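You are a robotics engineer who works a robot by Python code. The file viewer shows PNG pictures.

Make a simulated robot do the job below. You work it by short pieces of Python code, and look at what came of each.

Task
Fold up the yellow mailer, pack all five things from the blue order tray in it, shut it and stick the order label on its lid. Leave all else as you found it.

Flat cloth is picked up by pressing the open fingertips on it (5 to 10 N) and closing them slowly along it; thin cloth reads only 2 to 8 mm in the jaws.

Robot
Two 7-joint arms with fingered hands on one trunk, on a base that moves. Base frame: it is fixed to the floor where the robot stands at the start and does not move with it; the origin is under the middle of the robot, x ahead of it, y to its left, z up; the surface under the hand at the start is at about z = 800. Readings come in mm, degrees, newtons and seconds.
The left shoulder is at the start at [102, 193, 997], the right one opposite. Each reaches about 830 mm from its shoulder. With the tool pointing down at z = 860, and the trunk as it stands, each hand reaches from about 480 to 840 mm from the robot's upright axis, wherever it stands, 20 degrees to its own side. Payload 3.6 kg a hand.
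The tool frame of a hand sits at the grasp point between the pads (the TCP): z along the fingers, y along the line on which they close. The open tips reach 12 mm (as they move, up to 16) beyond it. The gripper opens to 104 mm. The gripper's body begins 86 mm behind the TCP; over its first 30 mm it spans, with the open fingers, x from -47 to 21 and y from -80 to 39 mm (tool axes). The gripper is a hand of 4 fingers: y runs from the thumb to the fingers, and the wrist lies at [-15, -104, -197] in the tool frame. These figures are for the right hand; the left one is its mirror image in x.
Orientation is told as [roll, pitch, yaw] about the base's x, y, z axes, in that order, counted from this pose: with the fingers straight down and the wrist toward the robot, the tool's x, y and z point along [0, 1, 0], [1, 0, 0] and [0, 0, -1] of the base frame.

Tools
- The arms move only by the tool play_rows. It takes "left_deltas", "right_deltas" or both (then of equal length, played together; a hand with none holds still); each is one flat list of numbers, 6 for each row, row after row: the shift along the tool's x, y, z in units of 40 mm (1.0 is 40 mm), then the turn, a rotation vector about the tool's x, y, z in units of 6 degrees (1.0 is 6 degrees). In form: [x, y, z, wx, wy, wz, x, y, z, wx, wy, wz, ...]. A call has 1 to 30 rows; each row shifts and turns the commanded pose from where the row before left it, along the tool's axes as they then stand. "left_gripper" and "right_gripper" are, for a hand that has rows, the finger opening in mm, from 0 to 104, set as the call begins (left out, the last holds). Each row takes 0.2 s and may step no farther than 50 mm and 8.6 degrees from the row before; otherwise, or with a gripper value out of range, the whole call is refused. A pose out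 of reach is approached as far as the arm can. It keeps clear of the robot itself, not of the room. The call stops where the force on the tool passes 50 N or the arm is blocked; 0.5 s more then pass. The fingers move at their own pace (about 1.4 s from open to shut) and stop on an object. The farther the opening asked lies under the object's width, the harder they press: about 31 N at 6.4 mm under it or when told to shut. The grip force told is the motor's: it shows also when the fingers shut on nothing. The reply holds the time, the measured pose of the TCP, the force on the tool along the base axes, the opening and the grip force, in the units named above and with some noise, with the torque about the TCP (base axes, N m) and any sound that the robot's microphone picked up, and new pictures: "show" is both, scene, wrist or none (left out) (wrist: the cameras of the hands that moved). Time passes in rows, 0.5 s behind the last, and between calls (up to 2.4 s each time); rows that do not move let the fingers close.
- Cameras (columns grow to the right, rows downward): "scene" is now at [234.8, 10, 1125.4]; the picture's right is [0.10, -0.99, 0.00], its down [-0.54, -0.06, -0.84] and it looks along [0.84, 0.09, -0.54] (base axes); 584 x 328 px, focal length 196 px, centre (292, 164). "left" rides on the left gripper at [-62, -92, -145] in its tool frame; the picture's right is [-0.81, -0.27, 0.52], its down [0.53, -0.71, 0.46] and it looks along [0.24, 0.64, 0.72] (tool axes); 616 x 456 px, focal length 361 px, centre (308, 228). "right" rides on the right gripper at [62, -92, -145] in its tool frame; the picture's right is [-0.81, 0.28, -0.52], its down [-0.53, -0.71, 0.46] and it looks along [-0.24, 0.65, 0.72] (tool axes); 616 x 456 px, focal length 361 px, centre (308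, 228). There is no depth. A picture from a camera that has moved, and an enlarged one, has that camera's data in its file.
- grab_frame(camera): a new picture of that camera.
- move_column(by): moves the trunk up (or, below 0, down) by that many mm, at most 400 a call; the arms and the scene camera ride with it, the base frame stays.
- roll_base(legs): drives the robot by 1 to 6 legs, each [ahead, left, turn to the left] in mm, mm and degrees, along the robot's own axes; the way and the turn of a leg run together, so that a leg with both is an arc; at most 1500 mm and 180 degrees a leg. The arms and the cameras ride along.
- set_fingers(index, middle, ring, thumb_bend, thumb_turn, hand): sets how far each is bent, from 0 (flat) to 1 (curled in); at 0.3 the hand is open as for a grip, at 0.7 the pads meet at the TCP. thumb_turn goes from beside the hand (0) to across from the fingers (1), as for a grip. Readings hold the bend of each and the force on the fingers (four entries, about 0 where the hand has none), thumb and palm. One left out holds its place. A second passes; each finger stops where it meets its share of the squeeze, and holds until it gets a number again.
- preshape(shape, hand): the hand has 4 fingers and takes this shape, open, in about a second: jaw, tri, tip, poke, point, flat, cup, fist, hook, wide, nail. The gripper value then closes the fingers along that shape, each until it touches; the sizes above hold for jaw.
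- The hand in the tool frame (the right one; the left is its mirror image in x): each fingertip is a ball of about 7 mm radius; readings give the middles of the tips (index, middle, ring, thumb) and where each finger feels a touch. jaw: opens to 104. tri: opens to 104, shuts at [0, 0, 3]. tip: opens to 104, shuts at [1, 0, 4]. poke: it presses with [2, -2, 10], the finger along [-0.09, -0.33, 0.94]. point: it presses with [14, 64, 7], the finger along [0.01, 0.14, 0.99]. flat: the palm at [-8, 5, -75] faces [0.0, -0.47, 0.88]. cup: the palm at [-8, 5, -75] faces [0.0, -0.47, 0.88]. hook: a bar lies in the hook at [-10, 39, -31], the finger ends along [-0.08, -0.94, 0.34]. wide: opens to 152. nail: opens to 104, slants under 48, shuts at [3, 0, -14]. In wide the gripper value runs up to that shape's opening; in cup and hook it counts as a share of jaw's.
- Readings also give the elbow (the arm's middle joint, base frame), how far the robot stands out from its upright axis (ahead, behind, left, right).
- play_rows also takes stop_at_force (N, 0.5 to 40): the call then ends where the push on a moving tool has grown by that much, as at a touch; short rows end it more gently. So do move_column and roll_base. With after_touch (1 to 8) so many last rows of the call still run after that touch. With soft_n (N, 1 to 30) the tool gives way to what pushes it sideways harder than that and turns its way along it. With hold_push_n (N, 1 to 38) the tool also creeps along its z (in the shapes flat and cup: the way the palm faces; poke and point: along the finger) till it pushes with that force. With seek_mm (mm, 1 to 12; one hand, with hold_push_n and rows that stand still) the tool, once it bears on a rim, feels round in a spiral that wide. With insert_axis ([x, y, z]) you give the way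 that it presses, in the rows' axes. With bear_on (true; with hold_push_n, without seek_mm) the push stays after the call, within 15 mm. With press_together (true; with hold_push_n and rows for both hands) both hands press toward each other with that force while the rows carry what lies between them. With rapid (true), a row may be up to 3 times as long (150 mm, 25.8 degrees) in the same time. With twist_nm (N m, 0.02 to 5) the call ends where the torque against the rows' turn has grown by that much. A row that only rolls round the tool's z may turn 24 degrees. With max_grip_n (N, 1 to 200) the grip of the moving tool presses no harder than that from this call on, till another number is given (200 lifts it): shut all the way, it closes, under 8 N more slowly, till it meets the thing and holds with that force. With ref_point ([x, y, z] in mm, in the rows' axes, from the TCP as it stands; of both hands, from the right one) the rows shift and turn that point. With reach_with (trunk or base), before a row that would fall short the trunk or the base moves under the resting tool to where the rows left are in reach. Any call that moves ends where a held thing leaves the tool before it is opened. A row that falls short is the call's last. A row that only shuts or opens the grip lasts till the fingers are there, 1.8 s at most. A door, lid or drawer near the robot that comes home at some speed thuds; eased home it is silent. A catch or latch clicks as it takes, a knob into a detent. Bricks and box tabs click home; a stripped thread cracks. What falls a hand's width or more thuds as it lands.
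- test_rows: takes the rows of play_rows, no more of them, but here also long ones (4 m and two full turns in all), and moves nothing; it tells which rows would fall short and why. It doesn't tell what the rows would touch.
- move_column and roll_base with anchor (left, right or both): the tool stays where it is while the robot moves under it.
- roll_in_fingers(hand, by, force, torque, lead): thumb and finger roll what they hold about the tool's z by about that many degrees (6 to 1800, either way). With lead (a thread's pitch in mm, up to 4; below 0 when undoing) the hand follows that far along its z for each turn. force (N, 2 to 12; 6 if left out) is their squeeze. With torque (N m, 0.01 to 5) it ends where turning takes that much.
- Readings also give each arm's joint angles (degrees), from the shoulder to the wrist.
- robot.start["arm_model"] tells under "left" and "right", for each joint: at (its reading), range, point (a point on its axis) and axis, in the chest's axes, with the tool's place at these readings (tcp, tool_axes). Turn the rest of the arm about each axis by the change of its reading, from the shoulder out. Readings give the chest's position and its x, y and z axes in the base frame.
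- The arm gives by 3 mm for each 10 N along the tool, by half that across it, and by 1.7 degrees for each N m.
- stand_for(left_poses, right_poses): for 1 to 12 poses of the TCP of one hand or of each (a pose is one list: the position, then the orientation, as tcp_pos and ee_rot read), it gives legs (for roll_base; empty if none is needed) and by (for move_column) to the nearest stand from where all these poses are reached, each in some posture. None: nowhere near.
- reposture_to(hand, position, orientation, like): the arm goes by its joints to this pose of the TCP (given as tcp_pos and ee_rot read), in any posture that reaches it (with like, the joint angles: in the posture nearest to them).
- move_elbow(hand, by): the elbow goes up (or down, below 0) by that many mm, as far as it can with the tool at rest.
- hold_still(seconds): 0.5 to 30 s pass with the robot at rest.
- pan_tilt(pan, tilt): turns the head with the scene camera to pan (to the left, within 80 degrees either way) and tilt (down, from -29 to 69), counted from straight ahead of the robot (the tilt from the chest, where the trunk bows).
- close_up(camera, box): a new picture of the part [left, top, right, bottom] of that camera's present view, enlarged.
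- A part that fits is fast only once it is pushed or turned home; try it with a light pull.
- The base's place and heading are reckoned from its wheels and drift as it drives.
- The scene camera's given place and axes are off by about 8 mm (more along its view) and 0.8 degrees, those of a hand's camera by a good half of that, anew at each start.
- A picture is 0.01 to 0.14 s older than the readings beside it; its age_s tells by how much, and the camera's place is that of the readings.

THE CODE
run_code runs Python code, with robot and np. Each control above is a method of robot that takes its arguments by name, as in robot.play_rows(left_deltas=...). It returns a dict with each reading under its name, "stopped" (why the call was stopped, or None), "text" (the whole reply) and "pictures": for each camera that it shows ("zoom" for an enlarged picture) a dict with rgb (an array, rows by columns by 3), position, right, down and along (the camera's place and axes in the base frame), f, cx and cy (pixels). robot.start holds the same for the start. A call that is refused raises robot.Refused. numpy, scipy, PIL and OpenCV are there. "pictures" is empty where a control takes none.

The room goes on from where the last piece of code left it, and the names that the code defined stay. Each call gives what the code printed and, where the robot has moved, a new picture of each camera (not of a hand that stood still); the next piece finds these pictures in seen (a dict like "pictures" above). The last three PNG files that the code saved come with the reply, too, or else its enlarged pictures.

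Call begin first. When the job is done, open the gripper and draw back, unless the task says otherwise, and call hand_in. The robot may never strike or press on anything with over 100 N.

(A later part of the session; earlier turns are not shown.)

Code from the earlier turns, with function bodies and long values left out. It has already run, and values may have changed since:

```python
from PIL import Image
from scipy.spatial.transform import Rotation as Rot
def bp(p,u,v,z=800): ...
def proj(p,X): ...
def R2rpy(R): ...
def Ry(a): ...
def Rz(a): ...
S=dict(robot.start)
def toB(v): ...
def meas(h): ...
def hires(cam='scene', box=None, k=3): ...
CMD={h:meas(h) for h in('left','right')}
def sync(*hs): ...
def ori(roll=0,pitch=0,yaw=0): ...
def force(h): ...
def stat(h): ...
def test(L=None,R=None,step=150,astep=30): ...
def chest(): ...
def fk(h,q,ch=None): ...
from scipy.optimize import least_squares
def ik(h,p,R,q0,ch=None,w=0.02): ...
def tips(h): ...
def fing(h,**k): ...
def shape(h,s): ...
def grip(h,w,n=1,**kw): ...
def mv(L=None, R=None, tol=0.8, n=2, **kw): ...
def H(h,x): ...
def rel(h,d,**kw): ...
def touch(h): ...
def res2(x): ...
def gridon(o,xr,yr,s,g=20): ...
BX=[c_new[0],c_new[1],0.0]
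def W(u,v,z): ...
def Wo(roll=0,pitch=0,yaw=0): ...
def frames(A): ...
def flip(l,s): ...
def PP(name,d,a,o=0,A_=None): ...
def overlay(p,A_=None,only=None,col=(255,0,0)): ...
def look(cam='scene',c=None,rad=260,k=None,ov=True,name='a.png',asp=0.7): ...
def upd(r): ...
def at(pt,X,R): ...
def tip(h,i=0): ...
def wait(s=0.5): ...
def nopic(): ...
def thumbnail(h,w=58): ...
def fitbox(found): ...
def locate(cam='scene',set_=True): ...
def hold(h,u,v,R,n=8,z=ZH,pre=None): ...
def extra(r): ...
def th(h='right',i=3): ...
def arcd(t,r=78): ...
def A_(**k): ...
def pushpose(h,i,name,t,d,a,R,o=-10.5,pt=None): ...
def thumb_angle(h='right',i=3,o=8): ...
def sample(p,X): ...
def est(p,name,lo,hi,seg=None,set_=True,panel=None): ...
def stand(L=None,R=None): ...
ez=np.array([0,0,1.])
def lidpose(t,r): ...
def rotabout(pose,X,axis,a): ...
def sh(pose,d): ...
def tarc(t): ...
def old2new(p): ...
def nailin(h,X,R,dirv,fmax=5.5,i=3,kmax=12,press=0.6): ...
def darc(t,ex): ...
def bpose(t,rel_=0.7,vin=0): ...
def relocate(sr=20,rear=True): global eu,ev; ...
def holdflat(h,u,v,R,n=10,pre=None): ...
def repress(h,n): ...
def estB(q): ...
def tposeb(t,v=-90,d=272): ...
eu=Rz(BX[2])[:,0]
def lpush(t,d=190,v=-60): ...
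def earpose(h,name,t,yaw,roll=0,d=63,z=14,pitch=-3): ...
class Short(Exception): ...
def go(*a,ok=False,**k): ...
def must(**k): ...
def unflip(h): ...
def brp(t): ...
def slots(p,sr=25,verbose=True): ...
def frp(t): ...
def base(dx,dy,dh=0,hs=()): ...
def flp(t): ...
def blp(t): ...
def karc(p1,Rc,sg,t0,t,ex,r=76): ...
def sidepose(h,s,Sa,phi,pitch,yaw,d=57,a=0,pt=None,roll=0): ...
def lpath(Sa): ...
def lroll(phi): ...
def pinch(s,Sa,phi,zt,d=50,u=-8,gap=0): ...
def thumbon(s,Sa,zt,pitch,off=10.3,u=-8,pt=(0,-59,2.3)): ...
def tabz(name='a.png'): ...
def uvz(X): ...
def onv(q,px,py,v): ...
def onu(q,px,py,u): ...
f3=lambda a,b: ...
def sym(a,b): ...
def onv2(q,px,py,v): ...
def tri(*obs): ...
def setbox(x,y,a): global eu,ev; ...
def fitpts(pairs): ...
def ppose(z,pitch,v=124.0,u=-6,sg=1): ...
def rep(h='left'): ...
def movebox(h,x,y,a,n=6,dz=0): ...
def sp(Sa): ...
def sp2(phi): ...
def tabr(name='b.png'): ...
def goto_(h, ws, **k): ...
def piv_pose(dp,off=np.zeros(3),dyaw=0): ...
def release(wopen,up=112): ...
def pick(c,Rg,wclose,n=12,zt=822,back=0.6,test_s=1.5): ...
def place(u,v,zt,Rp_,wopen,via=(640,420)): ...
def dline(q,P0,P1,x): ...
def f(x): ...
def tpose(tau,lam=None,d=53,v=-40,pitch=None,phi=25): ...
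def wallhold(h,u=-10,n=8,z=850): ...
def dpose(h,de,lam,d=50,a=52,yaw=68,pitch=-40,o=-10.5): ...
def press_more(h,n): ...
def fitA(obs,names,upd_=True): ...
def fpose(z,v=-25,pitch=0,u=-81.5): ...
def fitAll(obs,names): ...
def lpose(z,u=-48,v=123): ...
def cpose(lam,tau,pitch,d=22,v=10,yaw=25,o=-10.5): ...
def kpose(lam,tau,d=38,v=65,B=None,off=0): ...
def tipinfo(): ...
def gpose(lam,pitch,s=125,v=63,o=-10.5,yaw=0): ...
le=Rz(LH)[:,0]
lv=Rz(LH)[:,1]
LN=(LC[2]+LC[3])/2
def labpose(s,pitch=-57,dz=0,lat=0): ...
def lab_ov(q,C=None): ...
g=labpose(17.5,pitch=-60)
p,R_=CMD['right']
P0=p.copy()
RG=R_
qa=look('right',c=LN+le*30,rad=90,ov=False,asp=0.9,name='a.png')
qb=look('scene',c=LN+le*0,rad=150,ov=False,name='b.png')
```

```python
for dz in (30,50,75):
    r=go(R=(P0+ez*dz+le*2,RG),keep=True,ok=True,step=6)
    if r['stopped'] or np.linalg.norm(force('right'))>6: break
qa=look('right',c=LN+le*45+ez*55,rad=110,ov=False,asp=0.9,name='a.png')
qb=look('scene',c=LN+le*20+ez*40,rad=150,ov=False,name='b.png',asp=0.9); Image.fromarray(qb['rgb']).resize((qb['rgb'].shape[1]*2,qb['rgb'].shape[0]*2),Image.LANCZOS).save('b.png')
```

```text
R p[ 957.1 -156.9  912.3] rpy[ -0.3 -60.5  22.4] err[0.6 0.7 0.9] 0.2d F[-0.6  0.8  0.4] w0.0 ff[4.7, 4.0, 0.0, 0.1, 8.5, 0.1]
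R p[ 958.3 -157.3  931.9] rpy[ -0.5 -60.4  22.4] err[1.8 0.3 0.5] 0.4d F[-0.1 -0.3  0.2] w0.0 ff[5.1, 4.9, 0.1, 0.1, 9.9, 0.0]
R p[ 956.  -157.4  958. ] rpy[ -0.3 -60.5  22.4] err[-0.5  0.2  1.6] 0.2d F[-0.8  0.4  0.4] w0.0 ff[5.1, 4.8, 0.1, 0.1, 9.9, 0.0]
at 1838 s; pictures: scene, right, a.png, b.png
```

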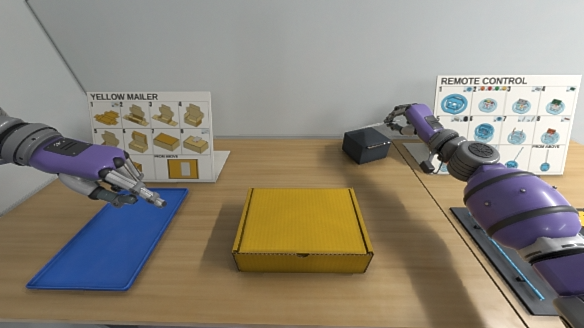

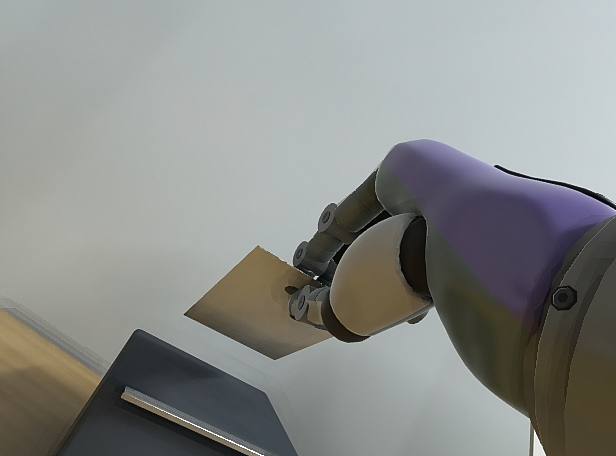

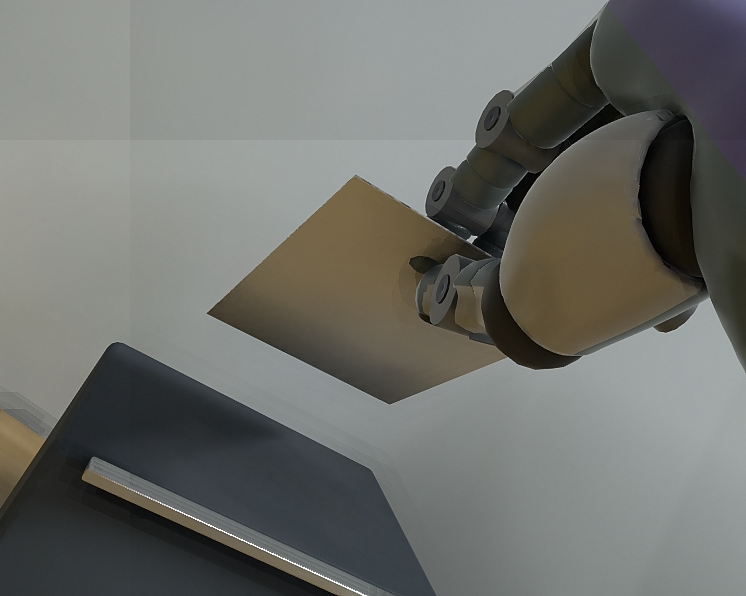

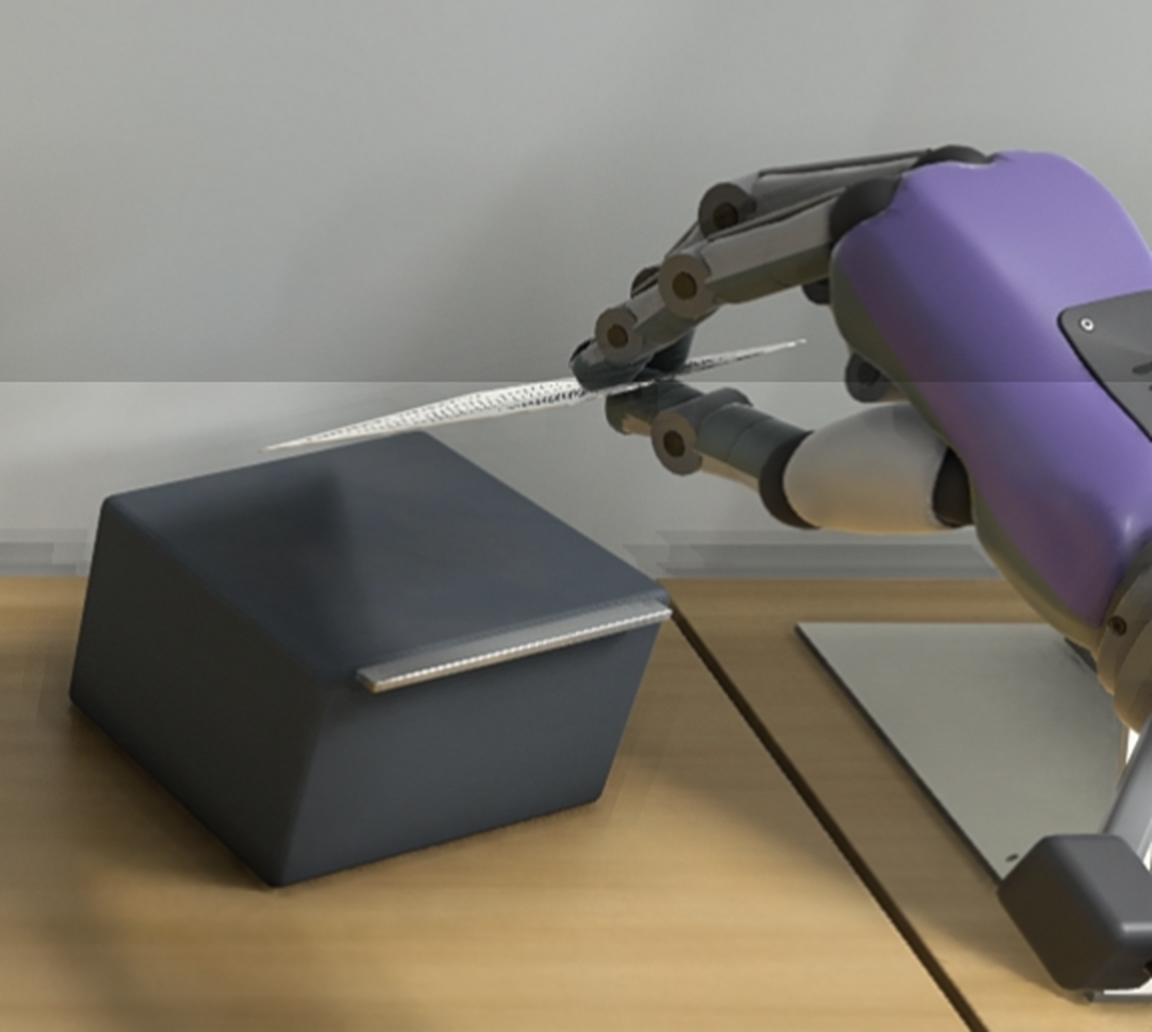

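```python
LP=np.array([[115,38,0],[115,-38,0],[0,-38,0],[0,38,0.]])  # far-left, far-right, near-right, near-left
def fitlab(obs,x0):
    def f(x):
        R_=Rot.from_rotvec(x[3:]).as_matrix(); res=[]
        for q,i,u,v in obs:
            X=x[:3]+R_@LP[i]; res+=list((np.array(proj(q,X))-[u,v])*np.linalg.norm(X-q['position'])/q['f'])
        return res
    s=least_squares(f,x0); print('res',np.round(s.fun,1)); return s.x[:3],Rot.from_rotvec(s.x[3:]).as_matrix()
p,R_=meas('right')
x0=np.r_[p-le*14,Rot.from_matrix(Rz(22)@Ry(22)).as_rotvec()]
lp,lR=fitlab([(qa,0,207,313),(qa,1,390,404),(qa,3,356,175),(qb,0,261/2,450/2),(qb,2,806/2,342/2)],x0)
print(np.round(lp,1),np.round(Rot.from_matrix(lR).as_euler('xyz',degrees=True),1))
LT=(R_.T@(lp-p),R_.T@lR); print('in tool',np.round(LT[0],1),np.round(LT[1],2))
print([np.round(lR.T@(x-lp),1) for x in tips('right')])
```

```text
res [ 0.5  0.   0.2 -0.1  0.1 -0.1 -0.8  0.5  0.2  0.1]
[ 944.  -163.2  964.8] [-1.5 30.9 23.5]
in tool [ -0.8  -0.6 -14.9] [[ 0.  1.  0.]
 [-0. -0.  1.]
 [ 1. -0.  0.]]
[array([17.2,  8. ,  6.5]), array([17.7, -7.4,  7.2]), array([-50.5, -22.9,  -5.2]), array([16.4, -0.5, -4.4])]
at 1838 s; pictures: none, as the robot has not moved
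```

```python
sync('right')
w=(np.array([830,-110,985.]),ori(0,-66,10))
print(test(R=w)); mv(R=w,n=0,step=20)
r=upd(robot.roll_base(legs=[[-70,0,0]])); print(extra(r),chest()[0],S['robot x, y, heading']); sync()
ZL=880.0
def laypose(th,dz=0,du=0,uf=57,v=-20):
    lR=Rz(BX[2])@Ry(th); lp=W(uf+du,v,ZL+dz)-lR[:,0]*115
    R_=lR@LT[1].T; return (lp-R_@LT[0],R_)
ws=[laypose(21,60),laypose(21,12),laypose(21,0),laypose(21,0,-45)]
q0=S['right_joint angles']
for w in ws:
    q0,e=ik('right',w[0],w[1],q0); J=fk('right',q0,chest())[2]; print(np.round(w[0]),np.round(R2rpy(w[1])),np.round(q0),round(e,1),np.round(J[3]),np.round(J[5]))
print(test(R=ws)); print(stat('right'))
```

```text
every row is in reach
right fingertips at the last pose, as now bent (base frame): [[794.0, -274.0, 988.0], [794.0, -290.0, 989.0], [726.0, -305.0, 1008.0], [789.0, -283.0, 979.0]]
R p[ 831.3 -108.6  982.7] rpy[  1.  -65.7   9. ] err[ 1.3  1.4 -2.3] 0.5d F[ 0.3  0.8 -0.2] w0.0 ff[5.0, 5.0, 0.1, 0.1, 10.0, 0.1]
 [ 191.6  114.9 1120.3] [149.6, 90.8, -12.7]
[638.  87. 977.] [  4. -70.  -5.] [  50.   21.  -57.  130.  113.   66. -113.] 0.0 [ 313. -168.  829.] [417.  77. 944.]
[638.  87. 929.] [  4. -70.  -5.] [  47.   23.  -59.  123.  105.   65. -102.] 0.0 [ 297. -177.  826.] [417.  77. 896.]
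[638.  87. 917.] [  4. -70.  -5.] [ 46.  23. -60. 122. 103.  65. -99.] 0.0 [ 293. -179.  826.] [417.  77. 884.]
[593.  86. 917.] [  4. -70.  -5.] [  41.   25.  -63.  127.   98.   68. -101.] 0.0 [ 266. -186.  822.] [372.  76. 884.]
every row is in reach
right fingertips at the last pose, as now bent (base frame): [[605.0, -34.0, 920.0], [600.0, -51.0, 920.0], [530.0, -51.0, 934.0], [598.0, -41.0, 911.0]]
R p[ 762.6 -106.2  984.7] rpy[  0.8 -66.    9.3] err[0. 0. 0.] 0.0d F[-0.4 -0.1 -0.4] w0.0 ff[5.1, 5.3, 0.1, 0.1, 10.3, 0.0]
at 1842 s; pictures: scene, right, left
```

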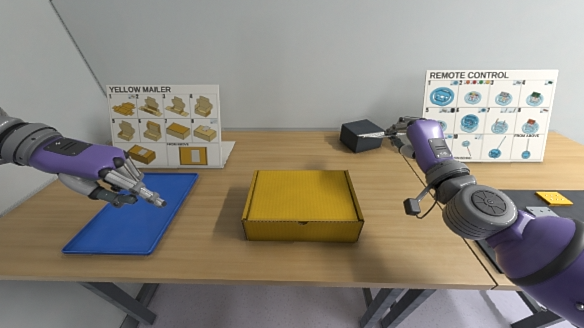

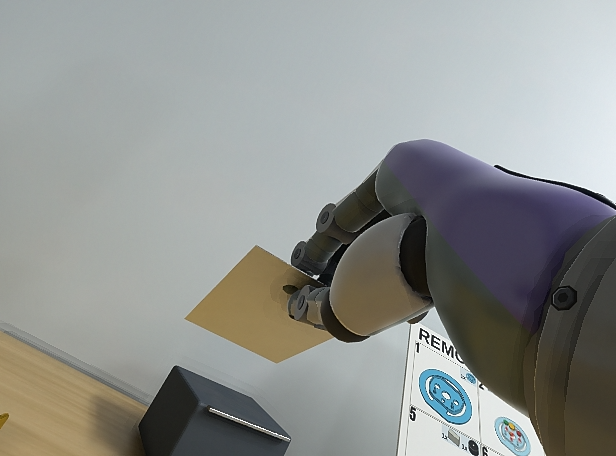

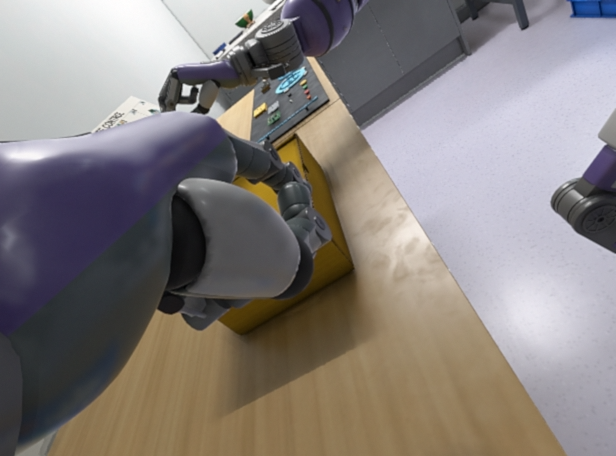

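```python
q3=hires('scene',[232,160,372,250],6); Image.fromarray(overlay(q3)).save('c.png'); QB=q3
mv(R=[laypose(21,70)],n=1,step=20)
qa=look('right',c=W(0,-20,950),rad=130,ov=False,asp=0.9,name='a.png')
qb=look('scene',c=W(0,-20,920),rad=170,ov=False,name='b.png',asp=0.9)
```

```text
R p[637.4  88.  986.2] rpy[  5.3 -69.9  -6. ] err[-0.4  0.8 -0.6] 0.5d F[ 0.8  0.2 -0.1] w0.0 ff[5.1, 5.0, 0.0, 0.1, 10.0, 0.1]
at 1845 s; pictures: scene, right, c.png, a.png, b.png
```

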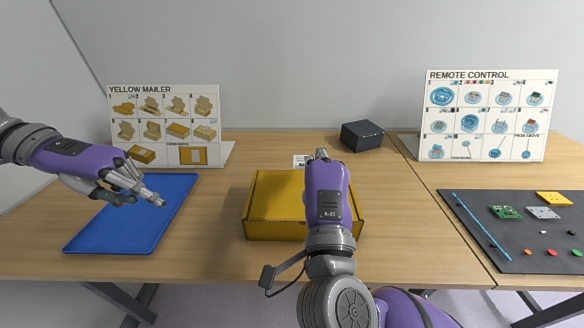

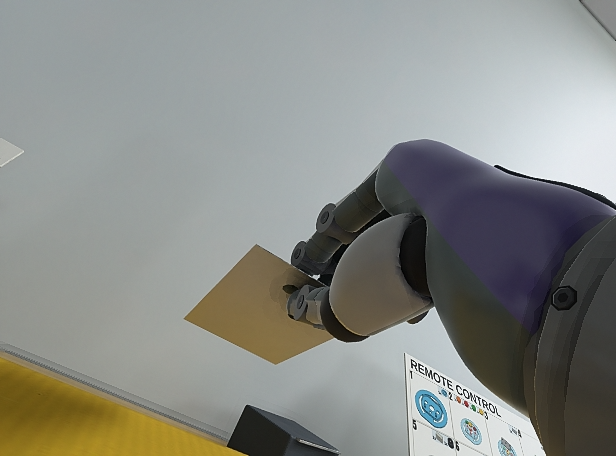

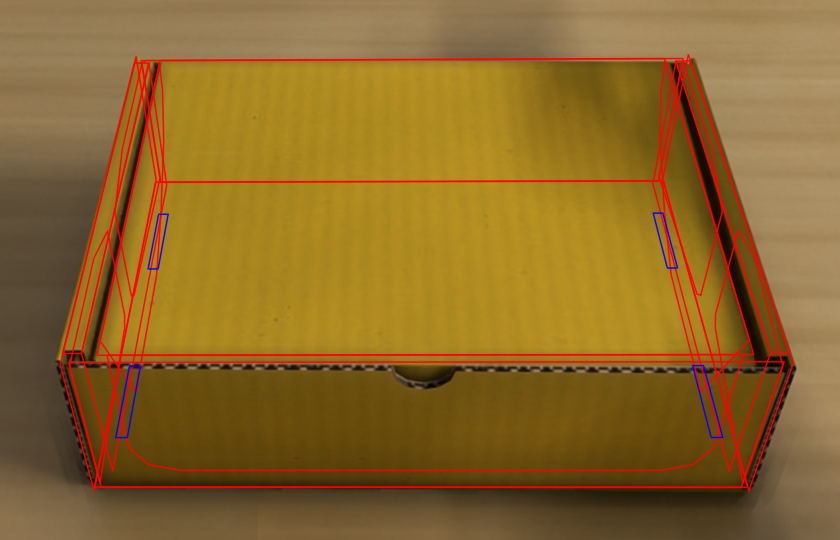

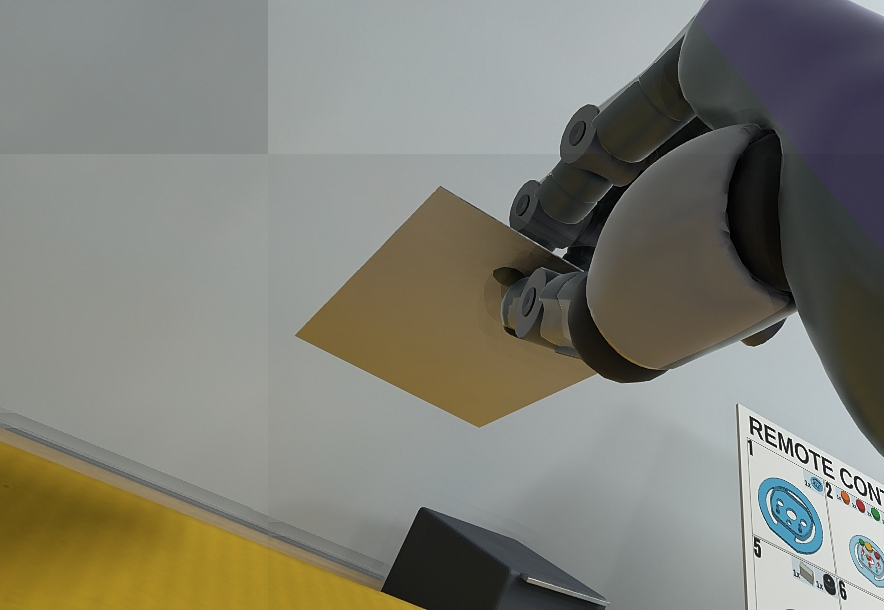

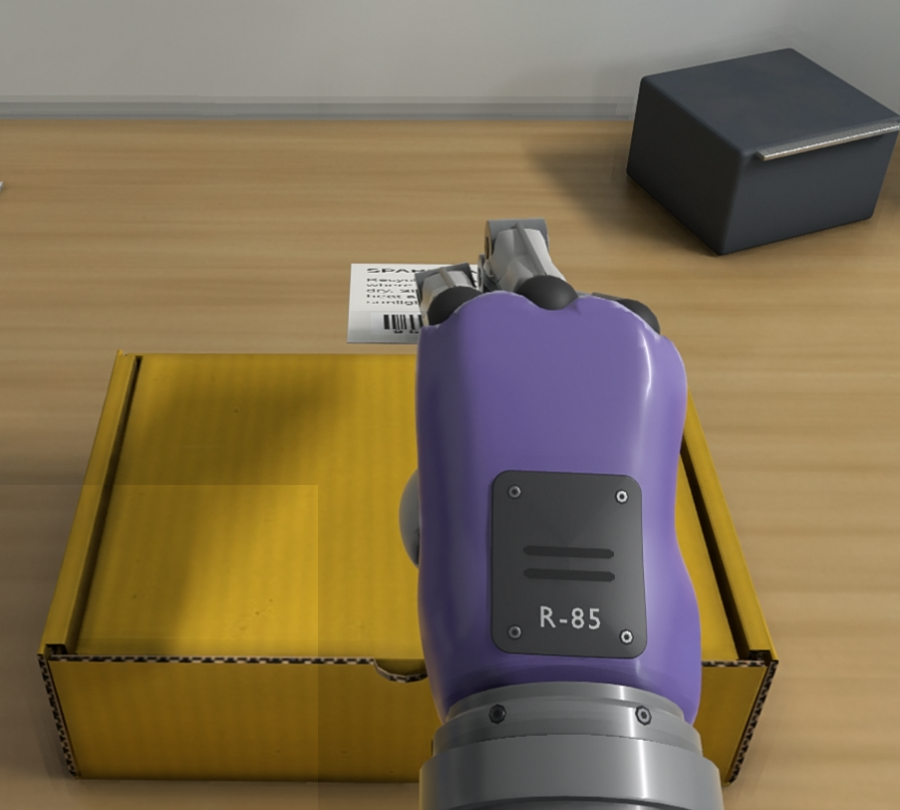

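```python
x,y,a=fitpts([((-84,128),bp(QB,57,362,880)),((-84,-128),bp(QB,796,367,880)),((84,128),bp(QB,136,59,880)),((84,-128),bp(QB,693,59,880))]); setbox(x,y,a)
p,R_=meas('right')
lp,lR=fitlab([(qa,0,295,335),(qa,1,479,427),(qa,3,440,186),(qb,0,351,263),(qb,3,347,343)],np.r_[p+R_@LT[0],Rot.from_matrix(R_@LT[1]).as_rotvec()])
print(np.round(uvz(lp),1),np.round(Rot.from_matrix(lR).as_euler('xyz',degrees=True),1))
LT=(R_.T@(lp-p),R_.T@lR); print('in tool',np.round(LT[0],1),np.round(Rot.from_matrix(LT[1]).as_euler('xyz',degrees=True),1))
print([np.round(lR.T@(x-lp),1) for x in tips('right')])
RLp=Wo(0,-5,-75)
def lpin(u,v,z): return at(tip('left'),W(u,v,z),RLp)
sync('left'); wl=[lpin(40,120,960),lpin(50,-15,925),lpin(50,-15,889)]
print(test(L=wl))
for w in wl: print([np.round(uvz(w[0]+w[1]@tip('left',i))) for i in range(4)],np.round(uvz(w[0]+w[1]@np.array([-62,-92,-145.]))))
```

```text
res [[1.4, -1.0], [0.9, 1.0], [-1.4, -1.3], [-1.0, 1.3]]
BX [673.7 107.1   0.6]
res [ 0.5 -0.  -0.2 -0.1  0.2  0.4 -0.2  0.3 -0.4 -0.2]
[-49.6 -17.6 991.8] [ 0.9 22.9  0.4]
in tool [  1.    0.7 -14.3] [-12.2 -87.  -79.1]
[array([18.5,  7.4,  5.9]), array([ 16.5, -10.5,   4. ]), array([-50.7, -25.3,  -7.5]), array([16.4, -0.7, -4.6])]
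every row is in reach
left fingertips at the last pose, as now bent (base frame): [[727.0, -61.0, 890.0], [745.0, 15.0, 940.0], [761.0, 19.0, 946.0], [720.0, -27.0, 914.0]]
[array([ 40., 120., 960.]), array([  42.,  198., 1011.]), array([  58.,  207., 1017.]), array([ 26., 153., 985.])] [ -50.  270. 1091.]
[array([ 50., -15., 925.]), array([ 52.,  63., 976.]), array([ 68.,  72., 982.]), array([ 36.,  18., 950.])] [ -40.  135. 1056.]
[array([ 50., -15., 889.]), array([ 52.,  63., 940.]), array([ 68.,  72., 946.]), array([ 36.,  18., 914.])] [ -40.  135. 1020.]
at 1845 s; pictures: scene
```

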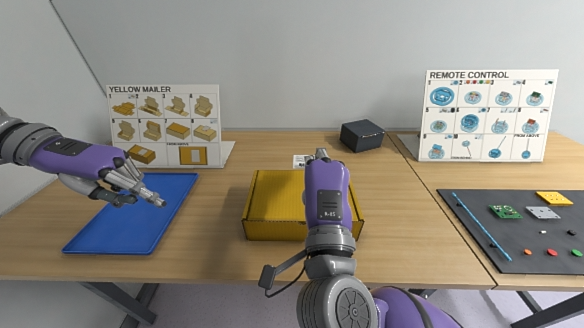

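```python
mv(R=[laypose(22,25),laypose(22,7)],n=2,step=10)
mv(L=[lpin(20,150,965),lpin(50,20,940)],n=1,step=25)
qa=look('right',c=W(0,-20,895),rad=110,ov=False,asp=0.9,name='a.png')
qb=look('scene',c=W(0,0,890),rad=150,ov=False,name='b.png',asp=0.8)
ql=look('left',c=W(-30,-20,895),rad=110,ov=False,name='c.png',asp=0.9)
```

```text
R p[639.2  85.7 924.2] rpy[  2.7 -70.9  -3.5] err[ 1.7  0.1 -0.6] 0.5d F[-0.4  0.5 -0.1] w0.0 ff[5.2, 4.9, 0.0, 0.1, 10.1, 0.1]
L p[720.  192.2 935.8] rpy[ -0.1  -5.  -74.3] err[ 0.3 -0.7  0.9] 0.1d F[-0.2 -0.2  0. ] w0.1 ff[0.1, 0.1, 0.1, 0.0, 0.0, 0.0]
at 1852 s; pictures: scene, right, left, a.png, b.png, c.png
```

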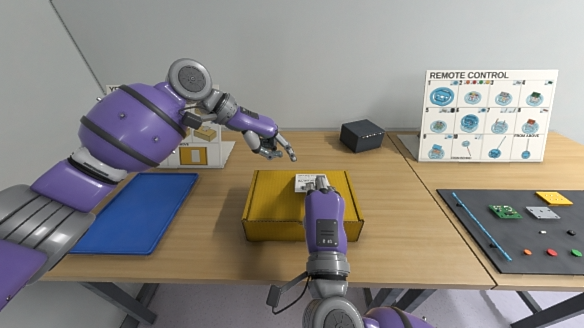

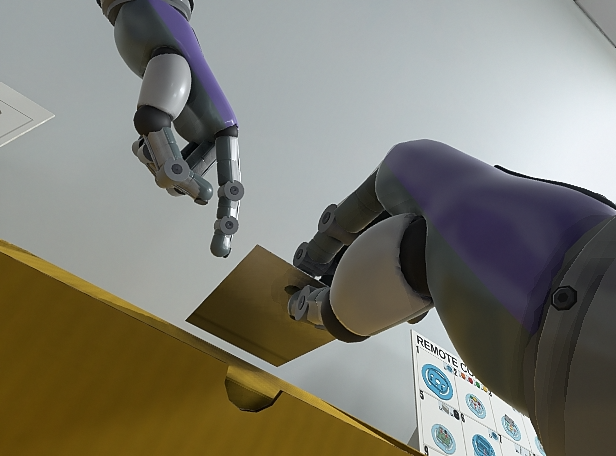

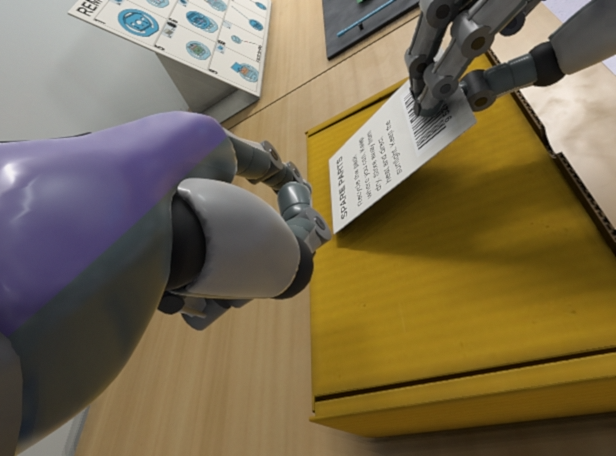

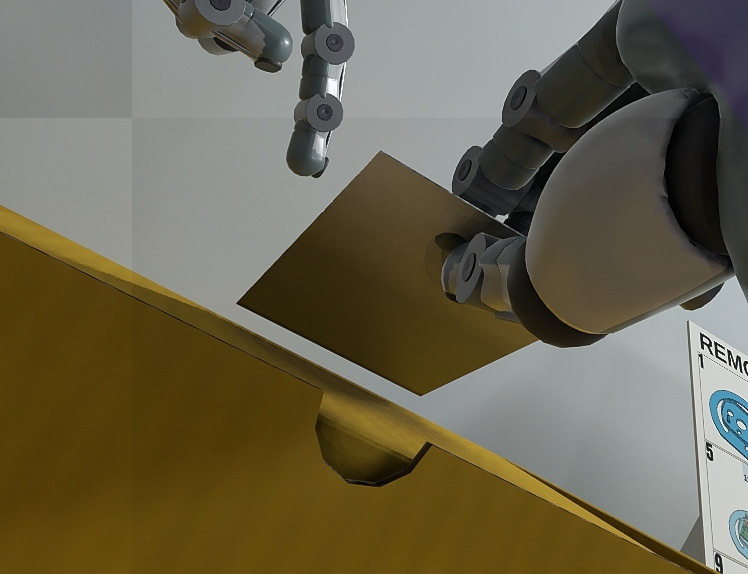

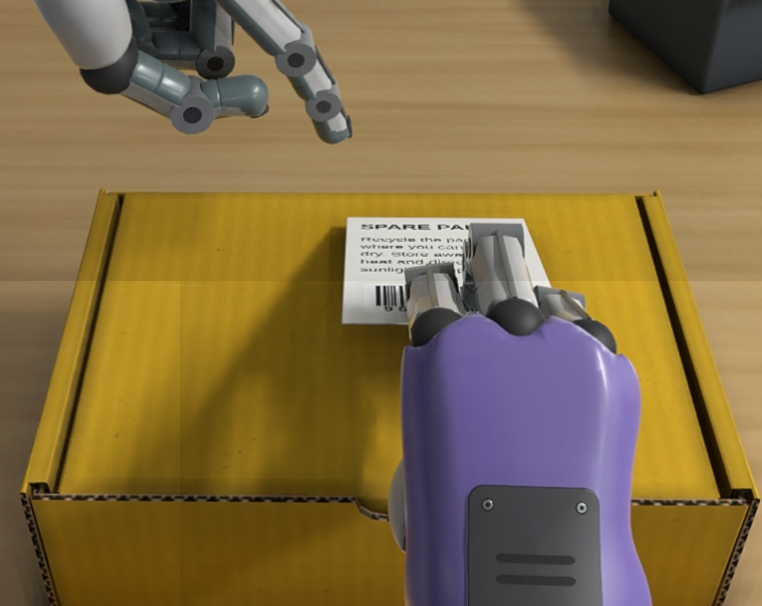

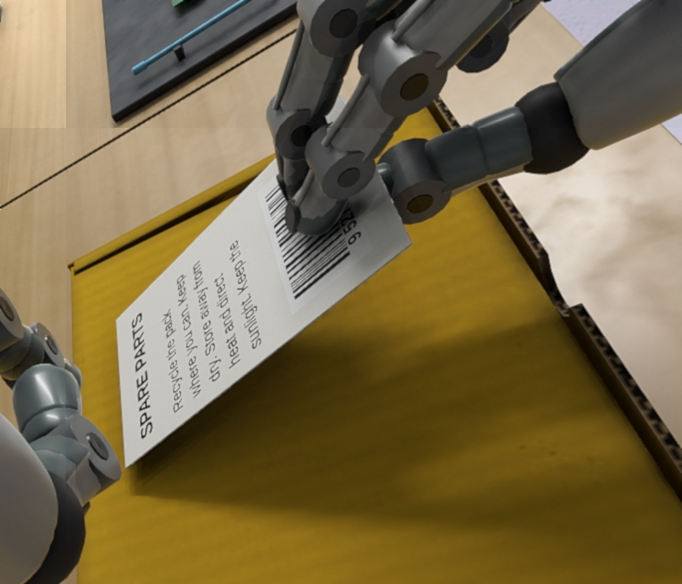

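```python
p,R_=meas('right')
lp,lR=fitlab([(qa,0,237,303),(qa,1,421,395),(qa,3,380,151),(qb,0,347,217),(qb,1,523,218),(qb,3,342,323),(ql,0,126,466),(ql,1,117,319),(ql,3,411,244)],np.r_[p+R_@LT[0],Rot.from_matrix(R_@LT[1]).as_rotvec()])
print([np.round(uvz(lp+lR@x),1) for x in LP],np.round(Rot.from_matrix(lR).as_euler('xyz',degrees=True),1))
LT=(R_.T@(lp-p),R_.T@lR); print([np.round(lR.T@(x-lp),1) for x in tips('right')])
print('lid',[np.round(uvz(bp(qb,u,v,880)),1) for u,v in [(100,190),(660,191),(22,493),(760,500)]])
print(test(R=[laypose(18,5),laypose(18,-1),laypose(18,-1,-40)]))
mv(R=[laypose(18,5)],n=1,step=5)
qa=look('right',c=W(0,-20,895),rad=110,ov=False,asp=0.9,name='a.png'); ql=look('left',c=W(-30,-20,895),rad=110,ov=False,name='c.png',asp=0.9)
```

```text
res [-0.9  0.2 -1.1 -0.1 -1.   0.2  0.7 -0.1  0.6  0.3 -0.1 -0.1 -0.5 -0.4 -0.3 -0.5  0.4 -1.2]
[array([ 57.4,  13.2, 886.4]), array([ 55.7, -62.8, 887. ]), array([-50.7, -60. , 930.7]), array([-48.9,  16. , 930.1])] [-0.5 22.3 -0.9]
[array([20.1,  9.1,  5.6]), array([19.2, -8.1,  5.2]), array([-48.2, -23.8,  -7.9]), array([18.5,  0.7, -4.6])]
lid [array([ 83.4, 126.9, 880. ]), array([  83.1, -128.1,  880. ]), array([-82.2, 126.8, 880. ]), array([ -83.5, -127. ,  880. ])]
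every row is in reach
right fingertips at the last pose, as now bent (base frame): [[609.0, -34.0, 913.0], [605.0, -51.0, 913.0], [534.0, -52.0, 922.0], [603.0, -42.0, 904.0]]
R p[636.4  86.8 916.3] rpy[  6.7 -75.2  -6.2] err[-0.7 -1.3  0.8] 0.4d F[-0.4  0.   0.5] w0.0 ff[5.6, 4.8, 0.0, 0.0, 10.5, 0.1]
at 1853 s; pictures: scene, right, a.png, c.png
```

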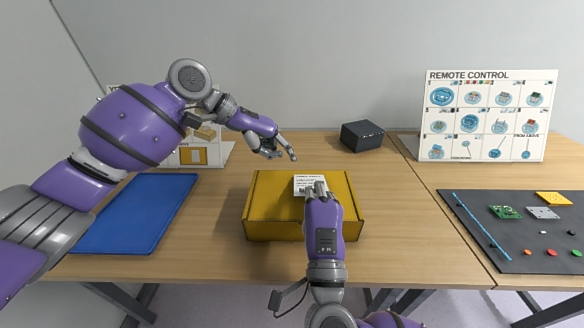

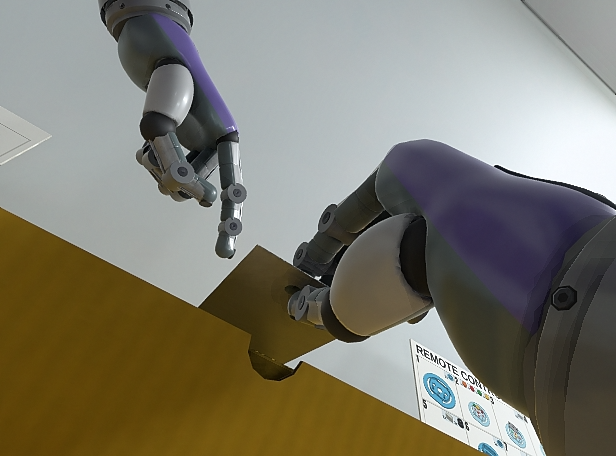

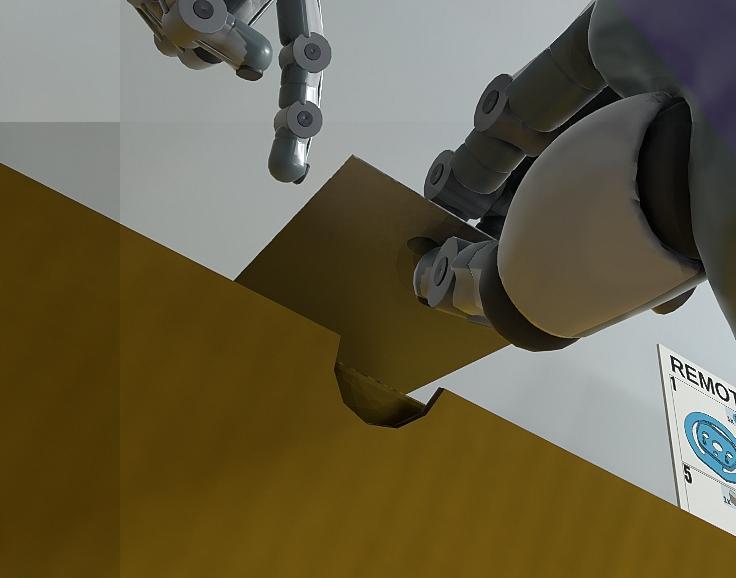

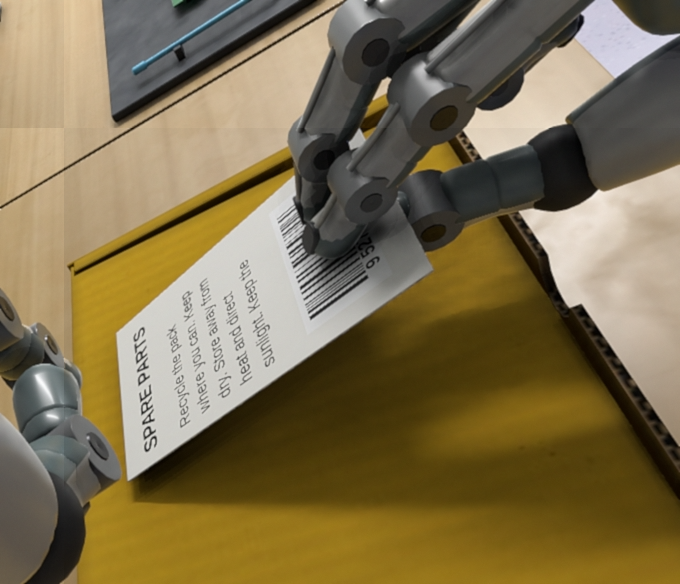

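```python
r=go(R=[laypose(19,-3)],step=1.5,keep=True,stop_at_force=2.5)
print(r['text'].count('sound'), extra(r))
mv(L=[lpin(52,-19,915),lpin(52,-19,899)],n=1,step=15)
r=go(L=lpin(52,-19,882),step=1.2,stop_at_force=1.5); print(np.round(uvz(tips('left')[0]),1)); print(stat('right'))
qb=look('scene',c=W(0,0,890),rad=150,ov=False,name='b.png',asp=0.8); ql=look('left',c=W(-10,-20,890),rad=100,ov=False,name='c.png',asp=0.9)
```

```text
R p[638.1  87.3 909.6] rpy[  6.3 -74.2  -5.8] err[ 0.4 -0.8  0.4] 0.4d F[ 0.8 -1.4 -0.4] w0.0 ff[5.7, 4.6, 0.1, 0.0, 10.3, 0.0]
0 
L p[722.6 152.1 893.8] rpy[  0.1  -4.8 -74.7] err[ 0.5 -1.8 -0.1] 0.4d F[-0.1 -0.1 -0.5] w0.1 ff[0.0, 0.0, 0.0, 0.0, 0.0, 0.1]
  >> stopped in row 11 (left hand): FORCE
L p[720.1 154.5 884. ] rpy[  0.   -4.9 -74.7] err[-2.   0.6  7.1] 0.3d F[-0.2 -0.2  0.7] w0.1 ff[1.2, 0.0, 0.0, 0.0, 0.0, 0.1]
[ 49.7 -18.4 889. ]
R p[638.   87.3 909.6] rpy[  6.3 -74.2  -5.8] err[ 0.3 -0.8  0.4] 0.4d F[-1.1  0.7  0. ] w0.0 ff[5.7, 4.6, 0.1, 0.0, 10.2, 0.0]
at 1859 s; pictures: scene, right, left, b.png, c.png
```

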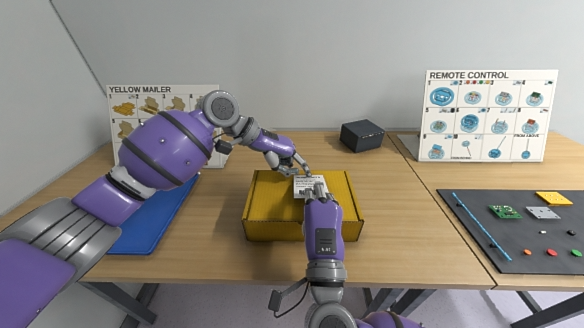

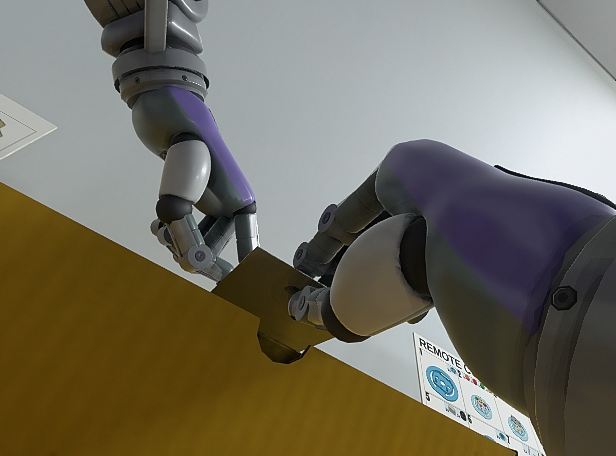

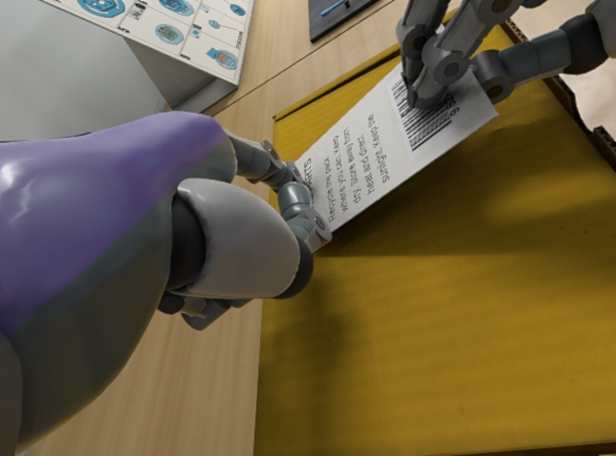

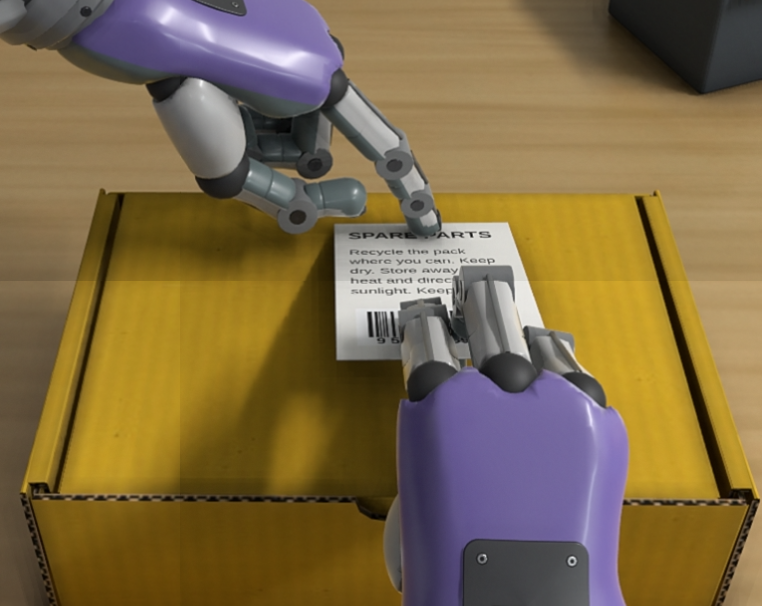

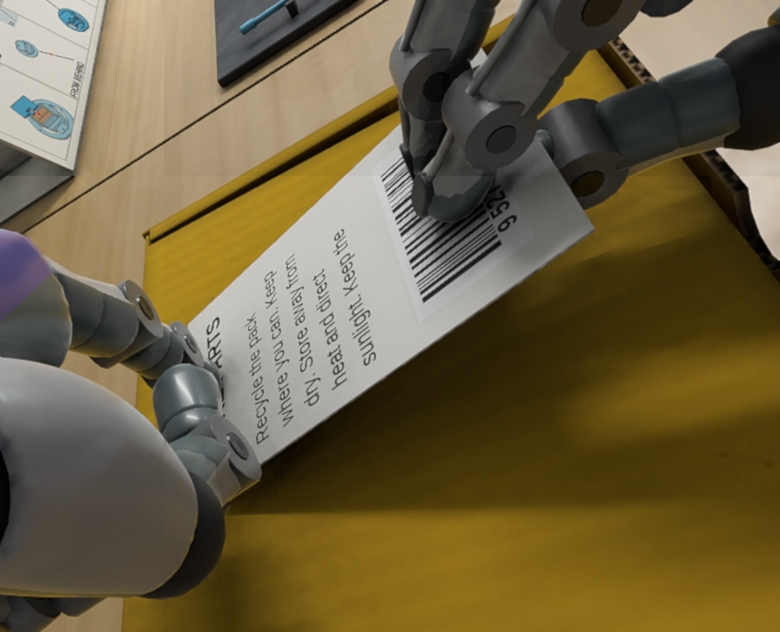

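```python
sync('left'); p,R_=CMD['left']; go(L=(p-ez*1.8,R_),keep=True,ok=True)
sync('right'); p,R_=CMD['right']
r=upd(robot.play_rows(right_deltas=[0.]*24,right_gripper=9)); print(extra(r),stat('right'))
ql=look('left',c=W(-10,-20,890),rad=100,ov=False,name='a.png',asp=0.9)
for du in (12,24,40):
    r=go(R=(p-eu*du+ez*min(du*0.2,3),R_),keep=True,ok=True,step=4); print(stat('left'))
    if r['stopped']: break
qb=look('scene',c=W(0,0,890),rad=150,ov=False,name='b.png',asp=0.8); ql=look('left',c=W(-10,-20,890),rad=100,ov=False,name='c.png',asp=0.9)
```

```text
L p[720.9 154.6 883.8] rpy[  0.   -4.9 -74.7] err[0.8 0.2 1.6] 0.0d F[ 1.7 -0.2  1.2] w95.9 ff[1.7, 0.0, 0.0, 0.0, 0.1, 0.0]
 R p[638.   87.3 909.6] rpy[  6.3 -74.3  -5.7] err[0. 0. 0.] 0.2d F[ 0.5 -0.3 -0.2] w5.6 ff[0.0, 0.0, 0.0, 0.0, 0.3, 0.0]
R p[625.6  87.5 911.9] rpy[  6.3 -74.3  -5.7] err[-0.3  0.3 -0.1] 0.2d F[-0.5  0.4  0.3] w8.8 ff[0.1, 0.0, 0.0, 0.0, 0.2, 0.0]
L p[720.6 154.5 883.6] rpy[  0.1  -5.2 -74.7] err[0.5 0.  1.4] 0.3d F[ 0.4 -0.9  2.5] w95.9 ff[2.3, 0.1, 0.0, 0.0, 0.0, 0.0]
R p[613.   86.2 912.1] rpy[  6.3 -74.3  -5.7] err[-0.9 -0.9 -0.5] 0.2d F[ 0.7  0.1 -0.4] w8.8 ff[0.0, 0.1, 0.1, 0.0, 0.2, 0.1]
L p[721.1 154.  883.2] rpy[  0.1  -5.1 -74.7] err[ 1.  -0.5  1. ] 0.2d F[-0.3 -0.4  1. ] w0.2 ff[1.4, 0.0, 0.0, 0.0, 0.0, 0.1]
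R p[597.3  86.2 911.5] rpy[  6.2 -74.3  -5.7] err[-0.7 -0.7 -1.1] 0.1d F[-0.3 -0.4 -0.3] w8.8 ff[0.0, 0.1, 0.0, 0.0, 0.1, 0.1]
L p[721.  153.9 883. ] rpy[  0.2  -5.  -74.7] err[ 0.8 -0.5  0.8] 0.2d F[ 0.9 -0.7  0.2] w0.2 ff[0.1, 0.0, 0.0, 0.0, 0.1, 0.0]
at 1865 s; pictures: scene, right, a.png, b.png, c.png
```

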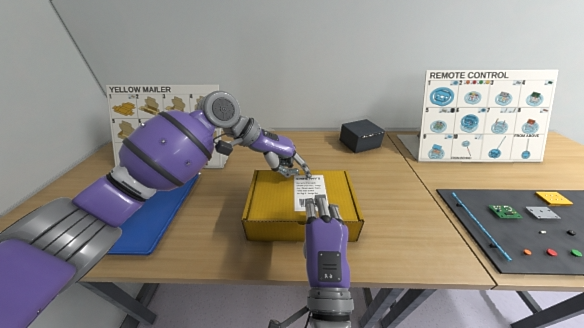

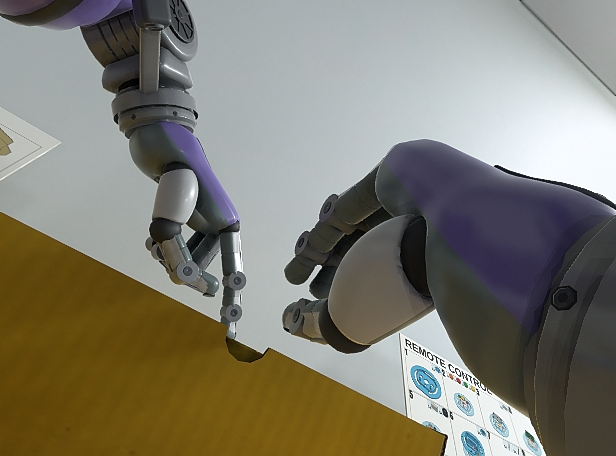

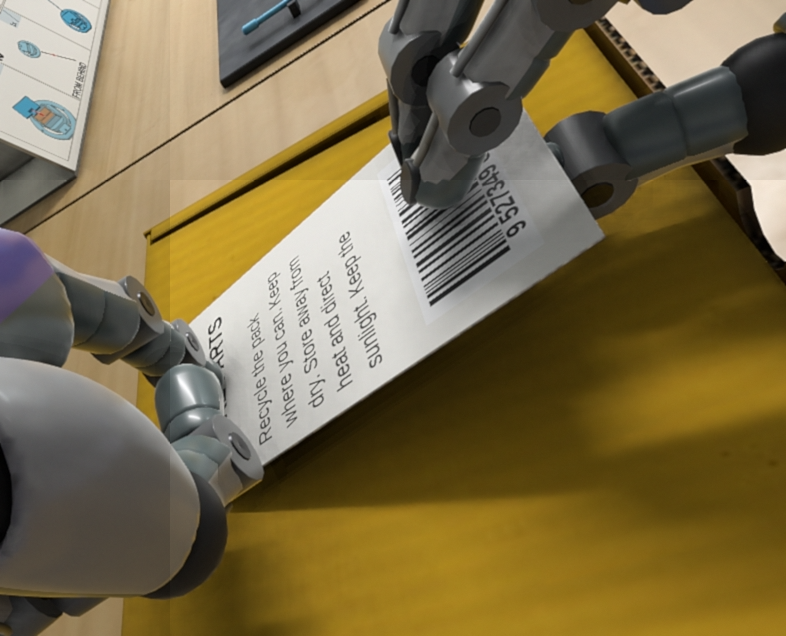

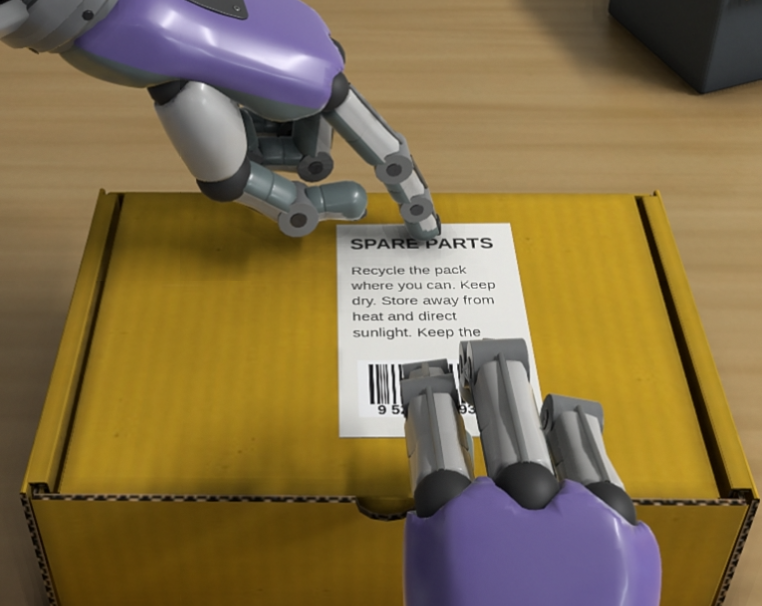

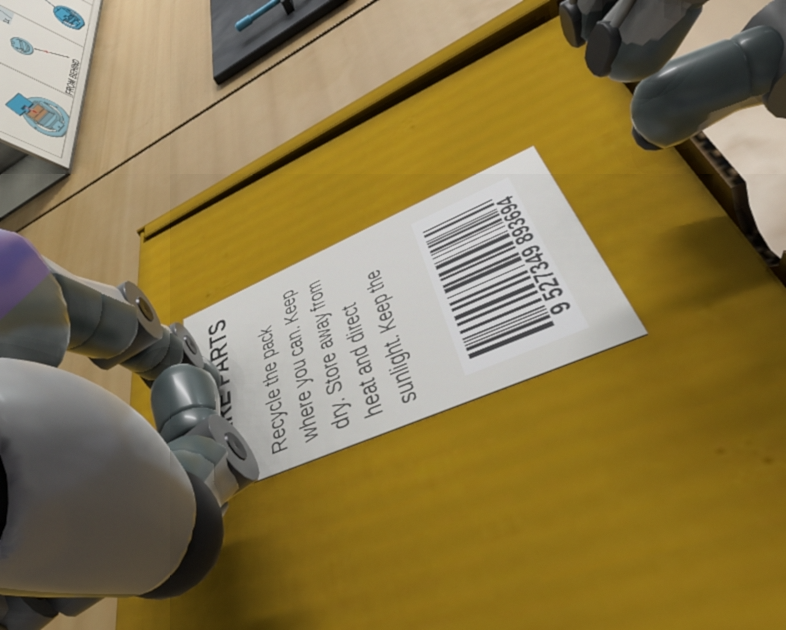

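```python
sync('left'); press_more('left',10); print(extra(upd(robot.hold_still(seconds=1))), np.round(uvz(tips('left')[0]),1))
sync('right'); p,R_=CMD['right']
ws=[(p+np.array([0,0,50.]),R_),(np.array([660,-120,1000.]),ori(0,-50,15))]
print(test(R=ws)); mv(R=ws,n=0,step=25)
def dab(u,v,n=11,t=1.0):
    p,R_=meas('left'); go(L=(p+ez*12,RLp),quiet=True,ok=True)
    mv(L=lpin(u,v,897),n=1,step=20)
    r=go(L=lpin(u,v,876),step=2.5,stop_at_force=3,quiet=True); sync('left')
    press_more('left',n); r=upd(robot.hold_still(seconds=t)); print('dab',np.round(uvz(tips('left')[0]),1),np.round(force('left'),1),extra(r))
dab(0,-19)
qb=look('scene',c=W(0,0,880),rad=150,ov=False,name='b.png',asp=0.8)
```

```text
L p[721.9 153.6 876.4] rpy[ -0.3  -6.4 -74.4] err[ 1.  -0.3  4.6] 1.5d F[-1.5  1.4  9.9] w95.9 ff[9.4, 0.0, 0.0, 0.1, 0.0, 0.0]
 [ 51.8 -18.5 884.3]
every row is in reach
right fingertips at the last pose, as now bent (base frame): [[631.0, -247.0, 1006.0], [632.0, -265.0, 1007.0], [575.0, -284.0, 1031.0], [616.0, -257.0, 989.0]]
R p[ 660.5 -120.7  999. ] rpy[  0.  -50.1  15. ] err[ 0.5 -0.7 -1. ] 0.1d F[-0.1  0.2  0.5] w8.2 ff[0.1, 0.1, 0.0, 0.0, 0.0, 0.2]
L p[667.5 148.  895.7] rpy[ -0.2  -5.2 -74.8] err[-3.3  1.   1.5] 0.5d F[0.7 0.1 0.5] w95.7 ff[0.0, 0.0, 0.1, 0.1, 0.0, 0.1]
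  >> stopped in row 11 (left hand): FORCE
L p[673.  149.3 876.2] rpy[ -0.1  -6.8 -74.5] err[ 1.5 -0.3  6.5] 1.3d F[-1.1  2.4 12. ] w0.0 ff[12.0, 0.0, 0.1, 0.1, 0.0, 0.1]
dab [  1.1 -22.1 883.5] [-2.5  0.6 13.4]
at 1882 s; pictures: scene, right, left, b.png
```

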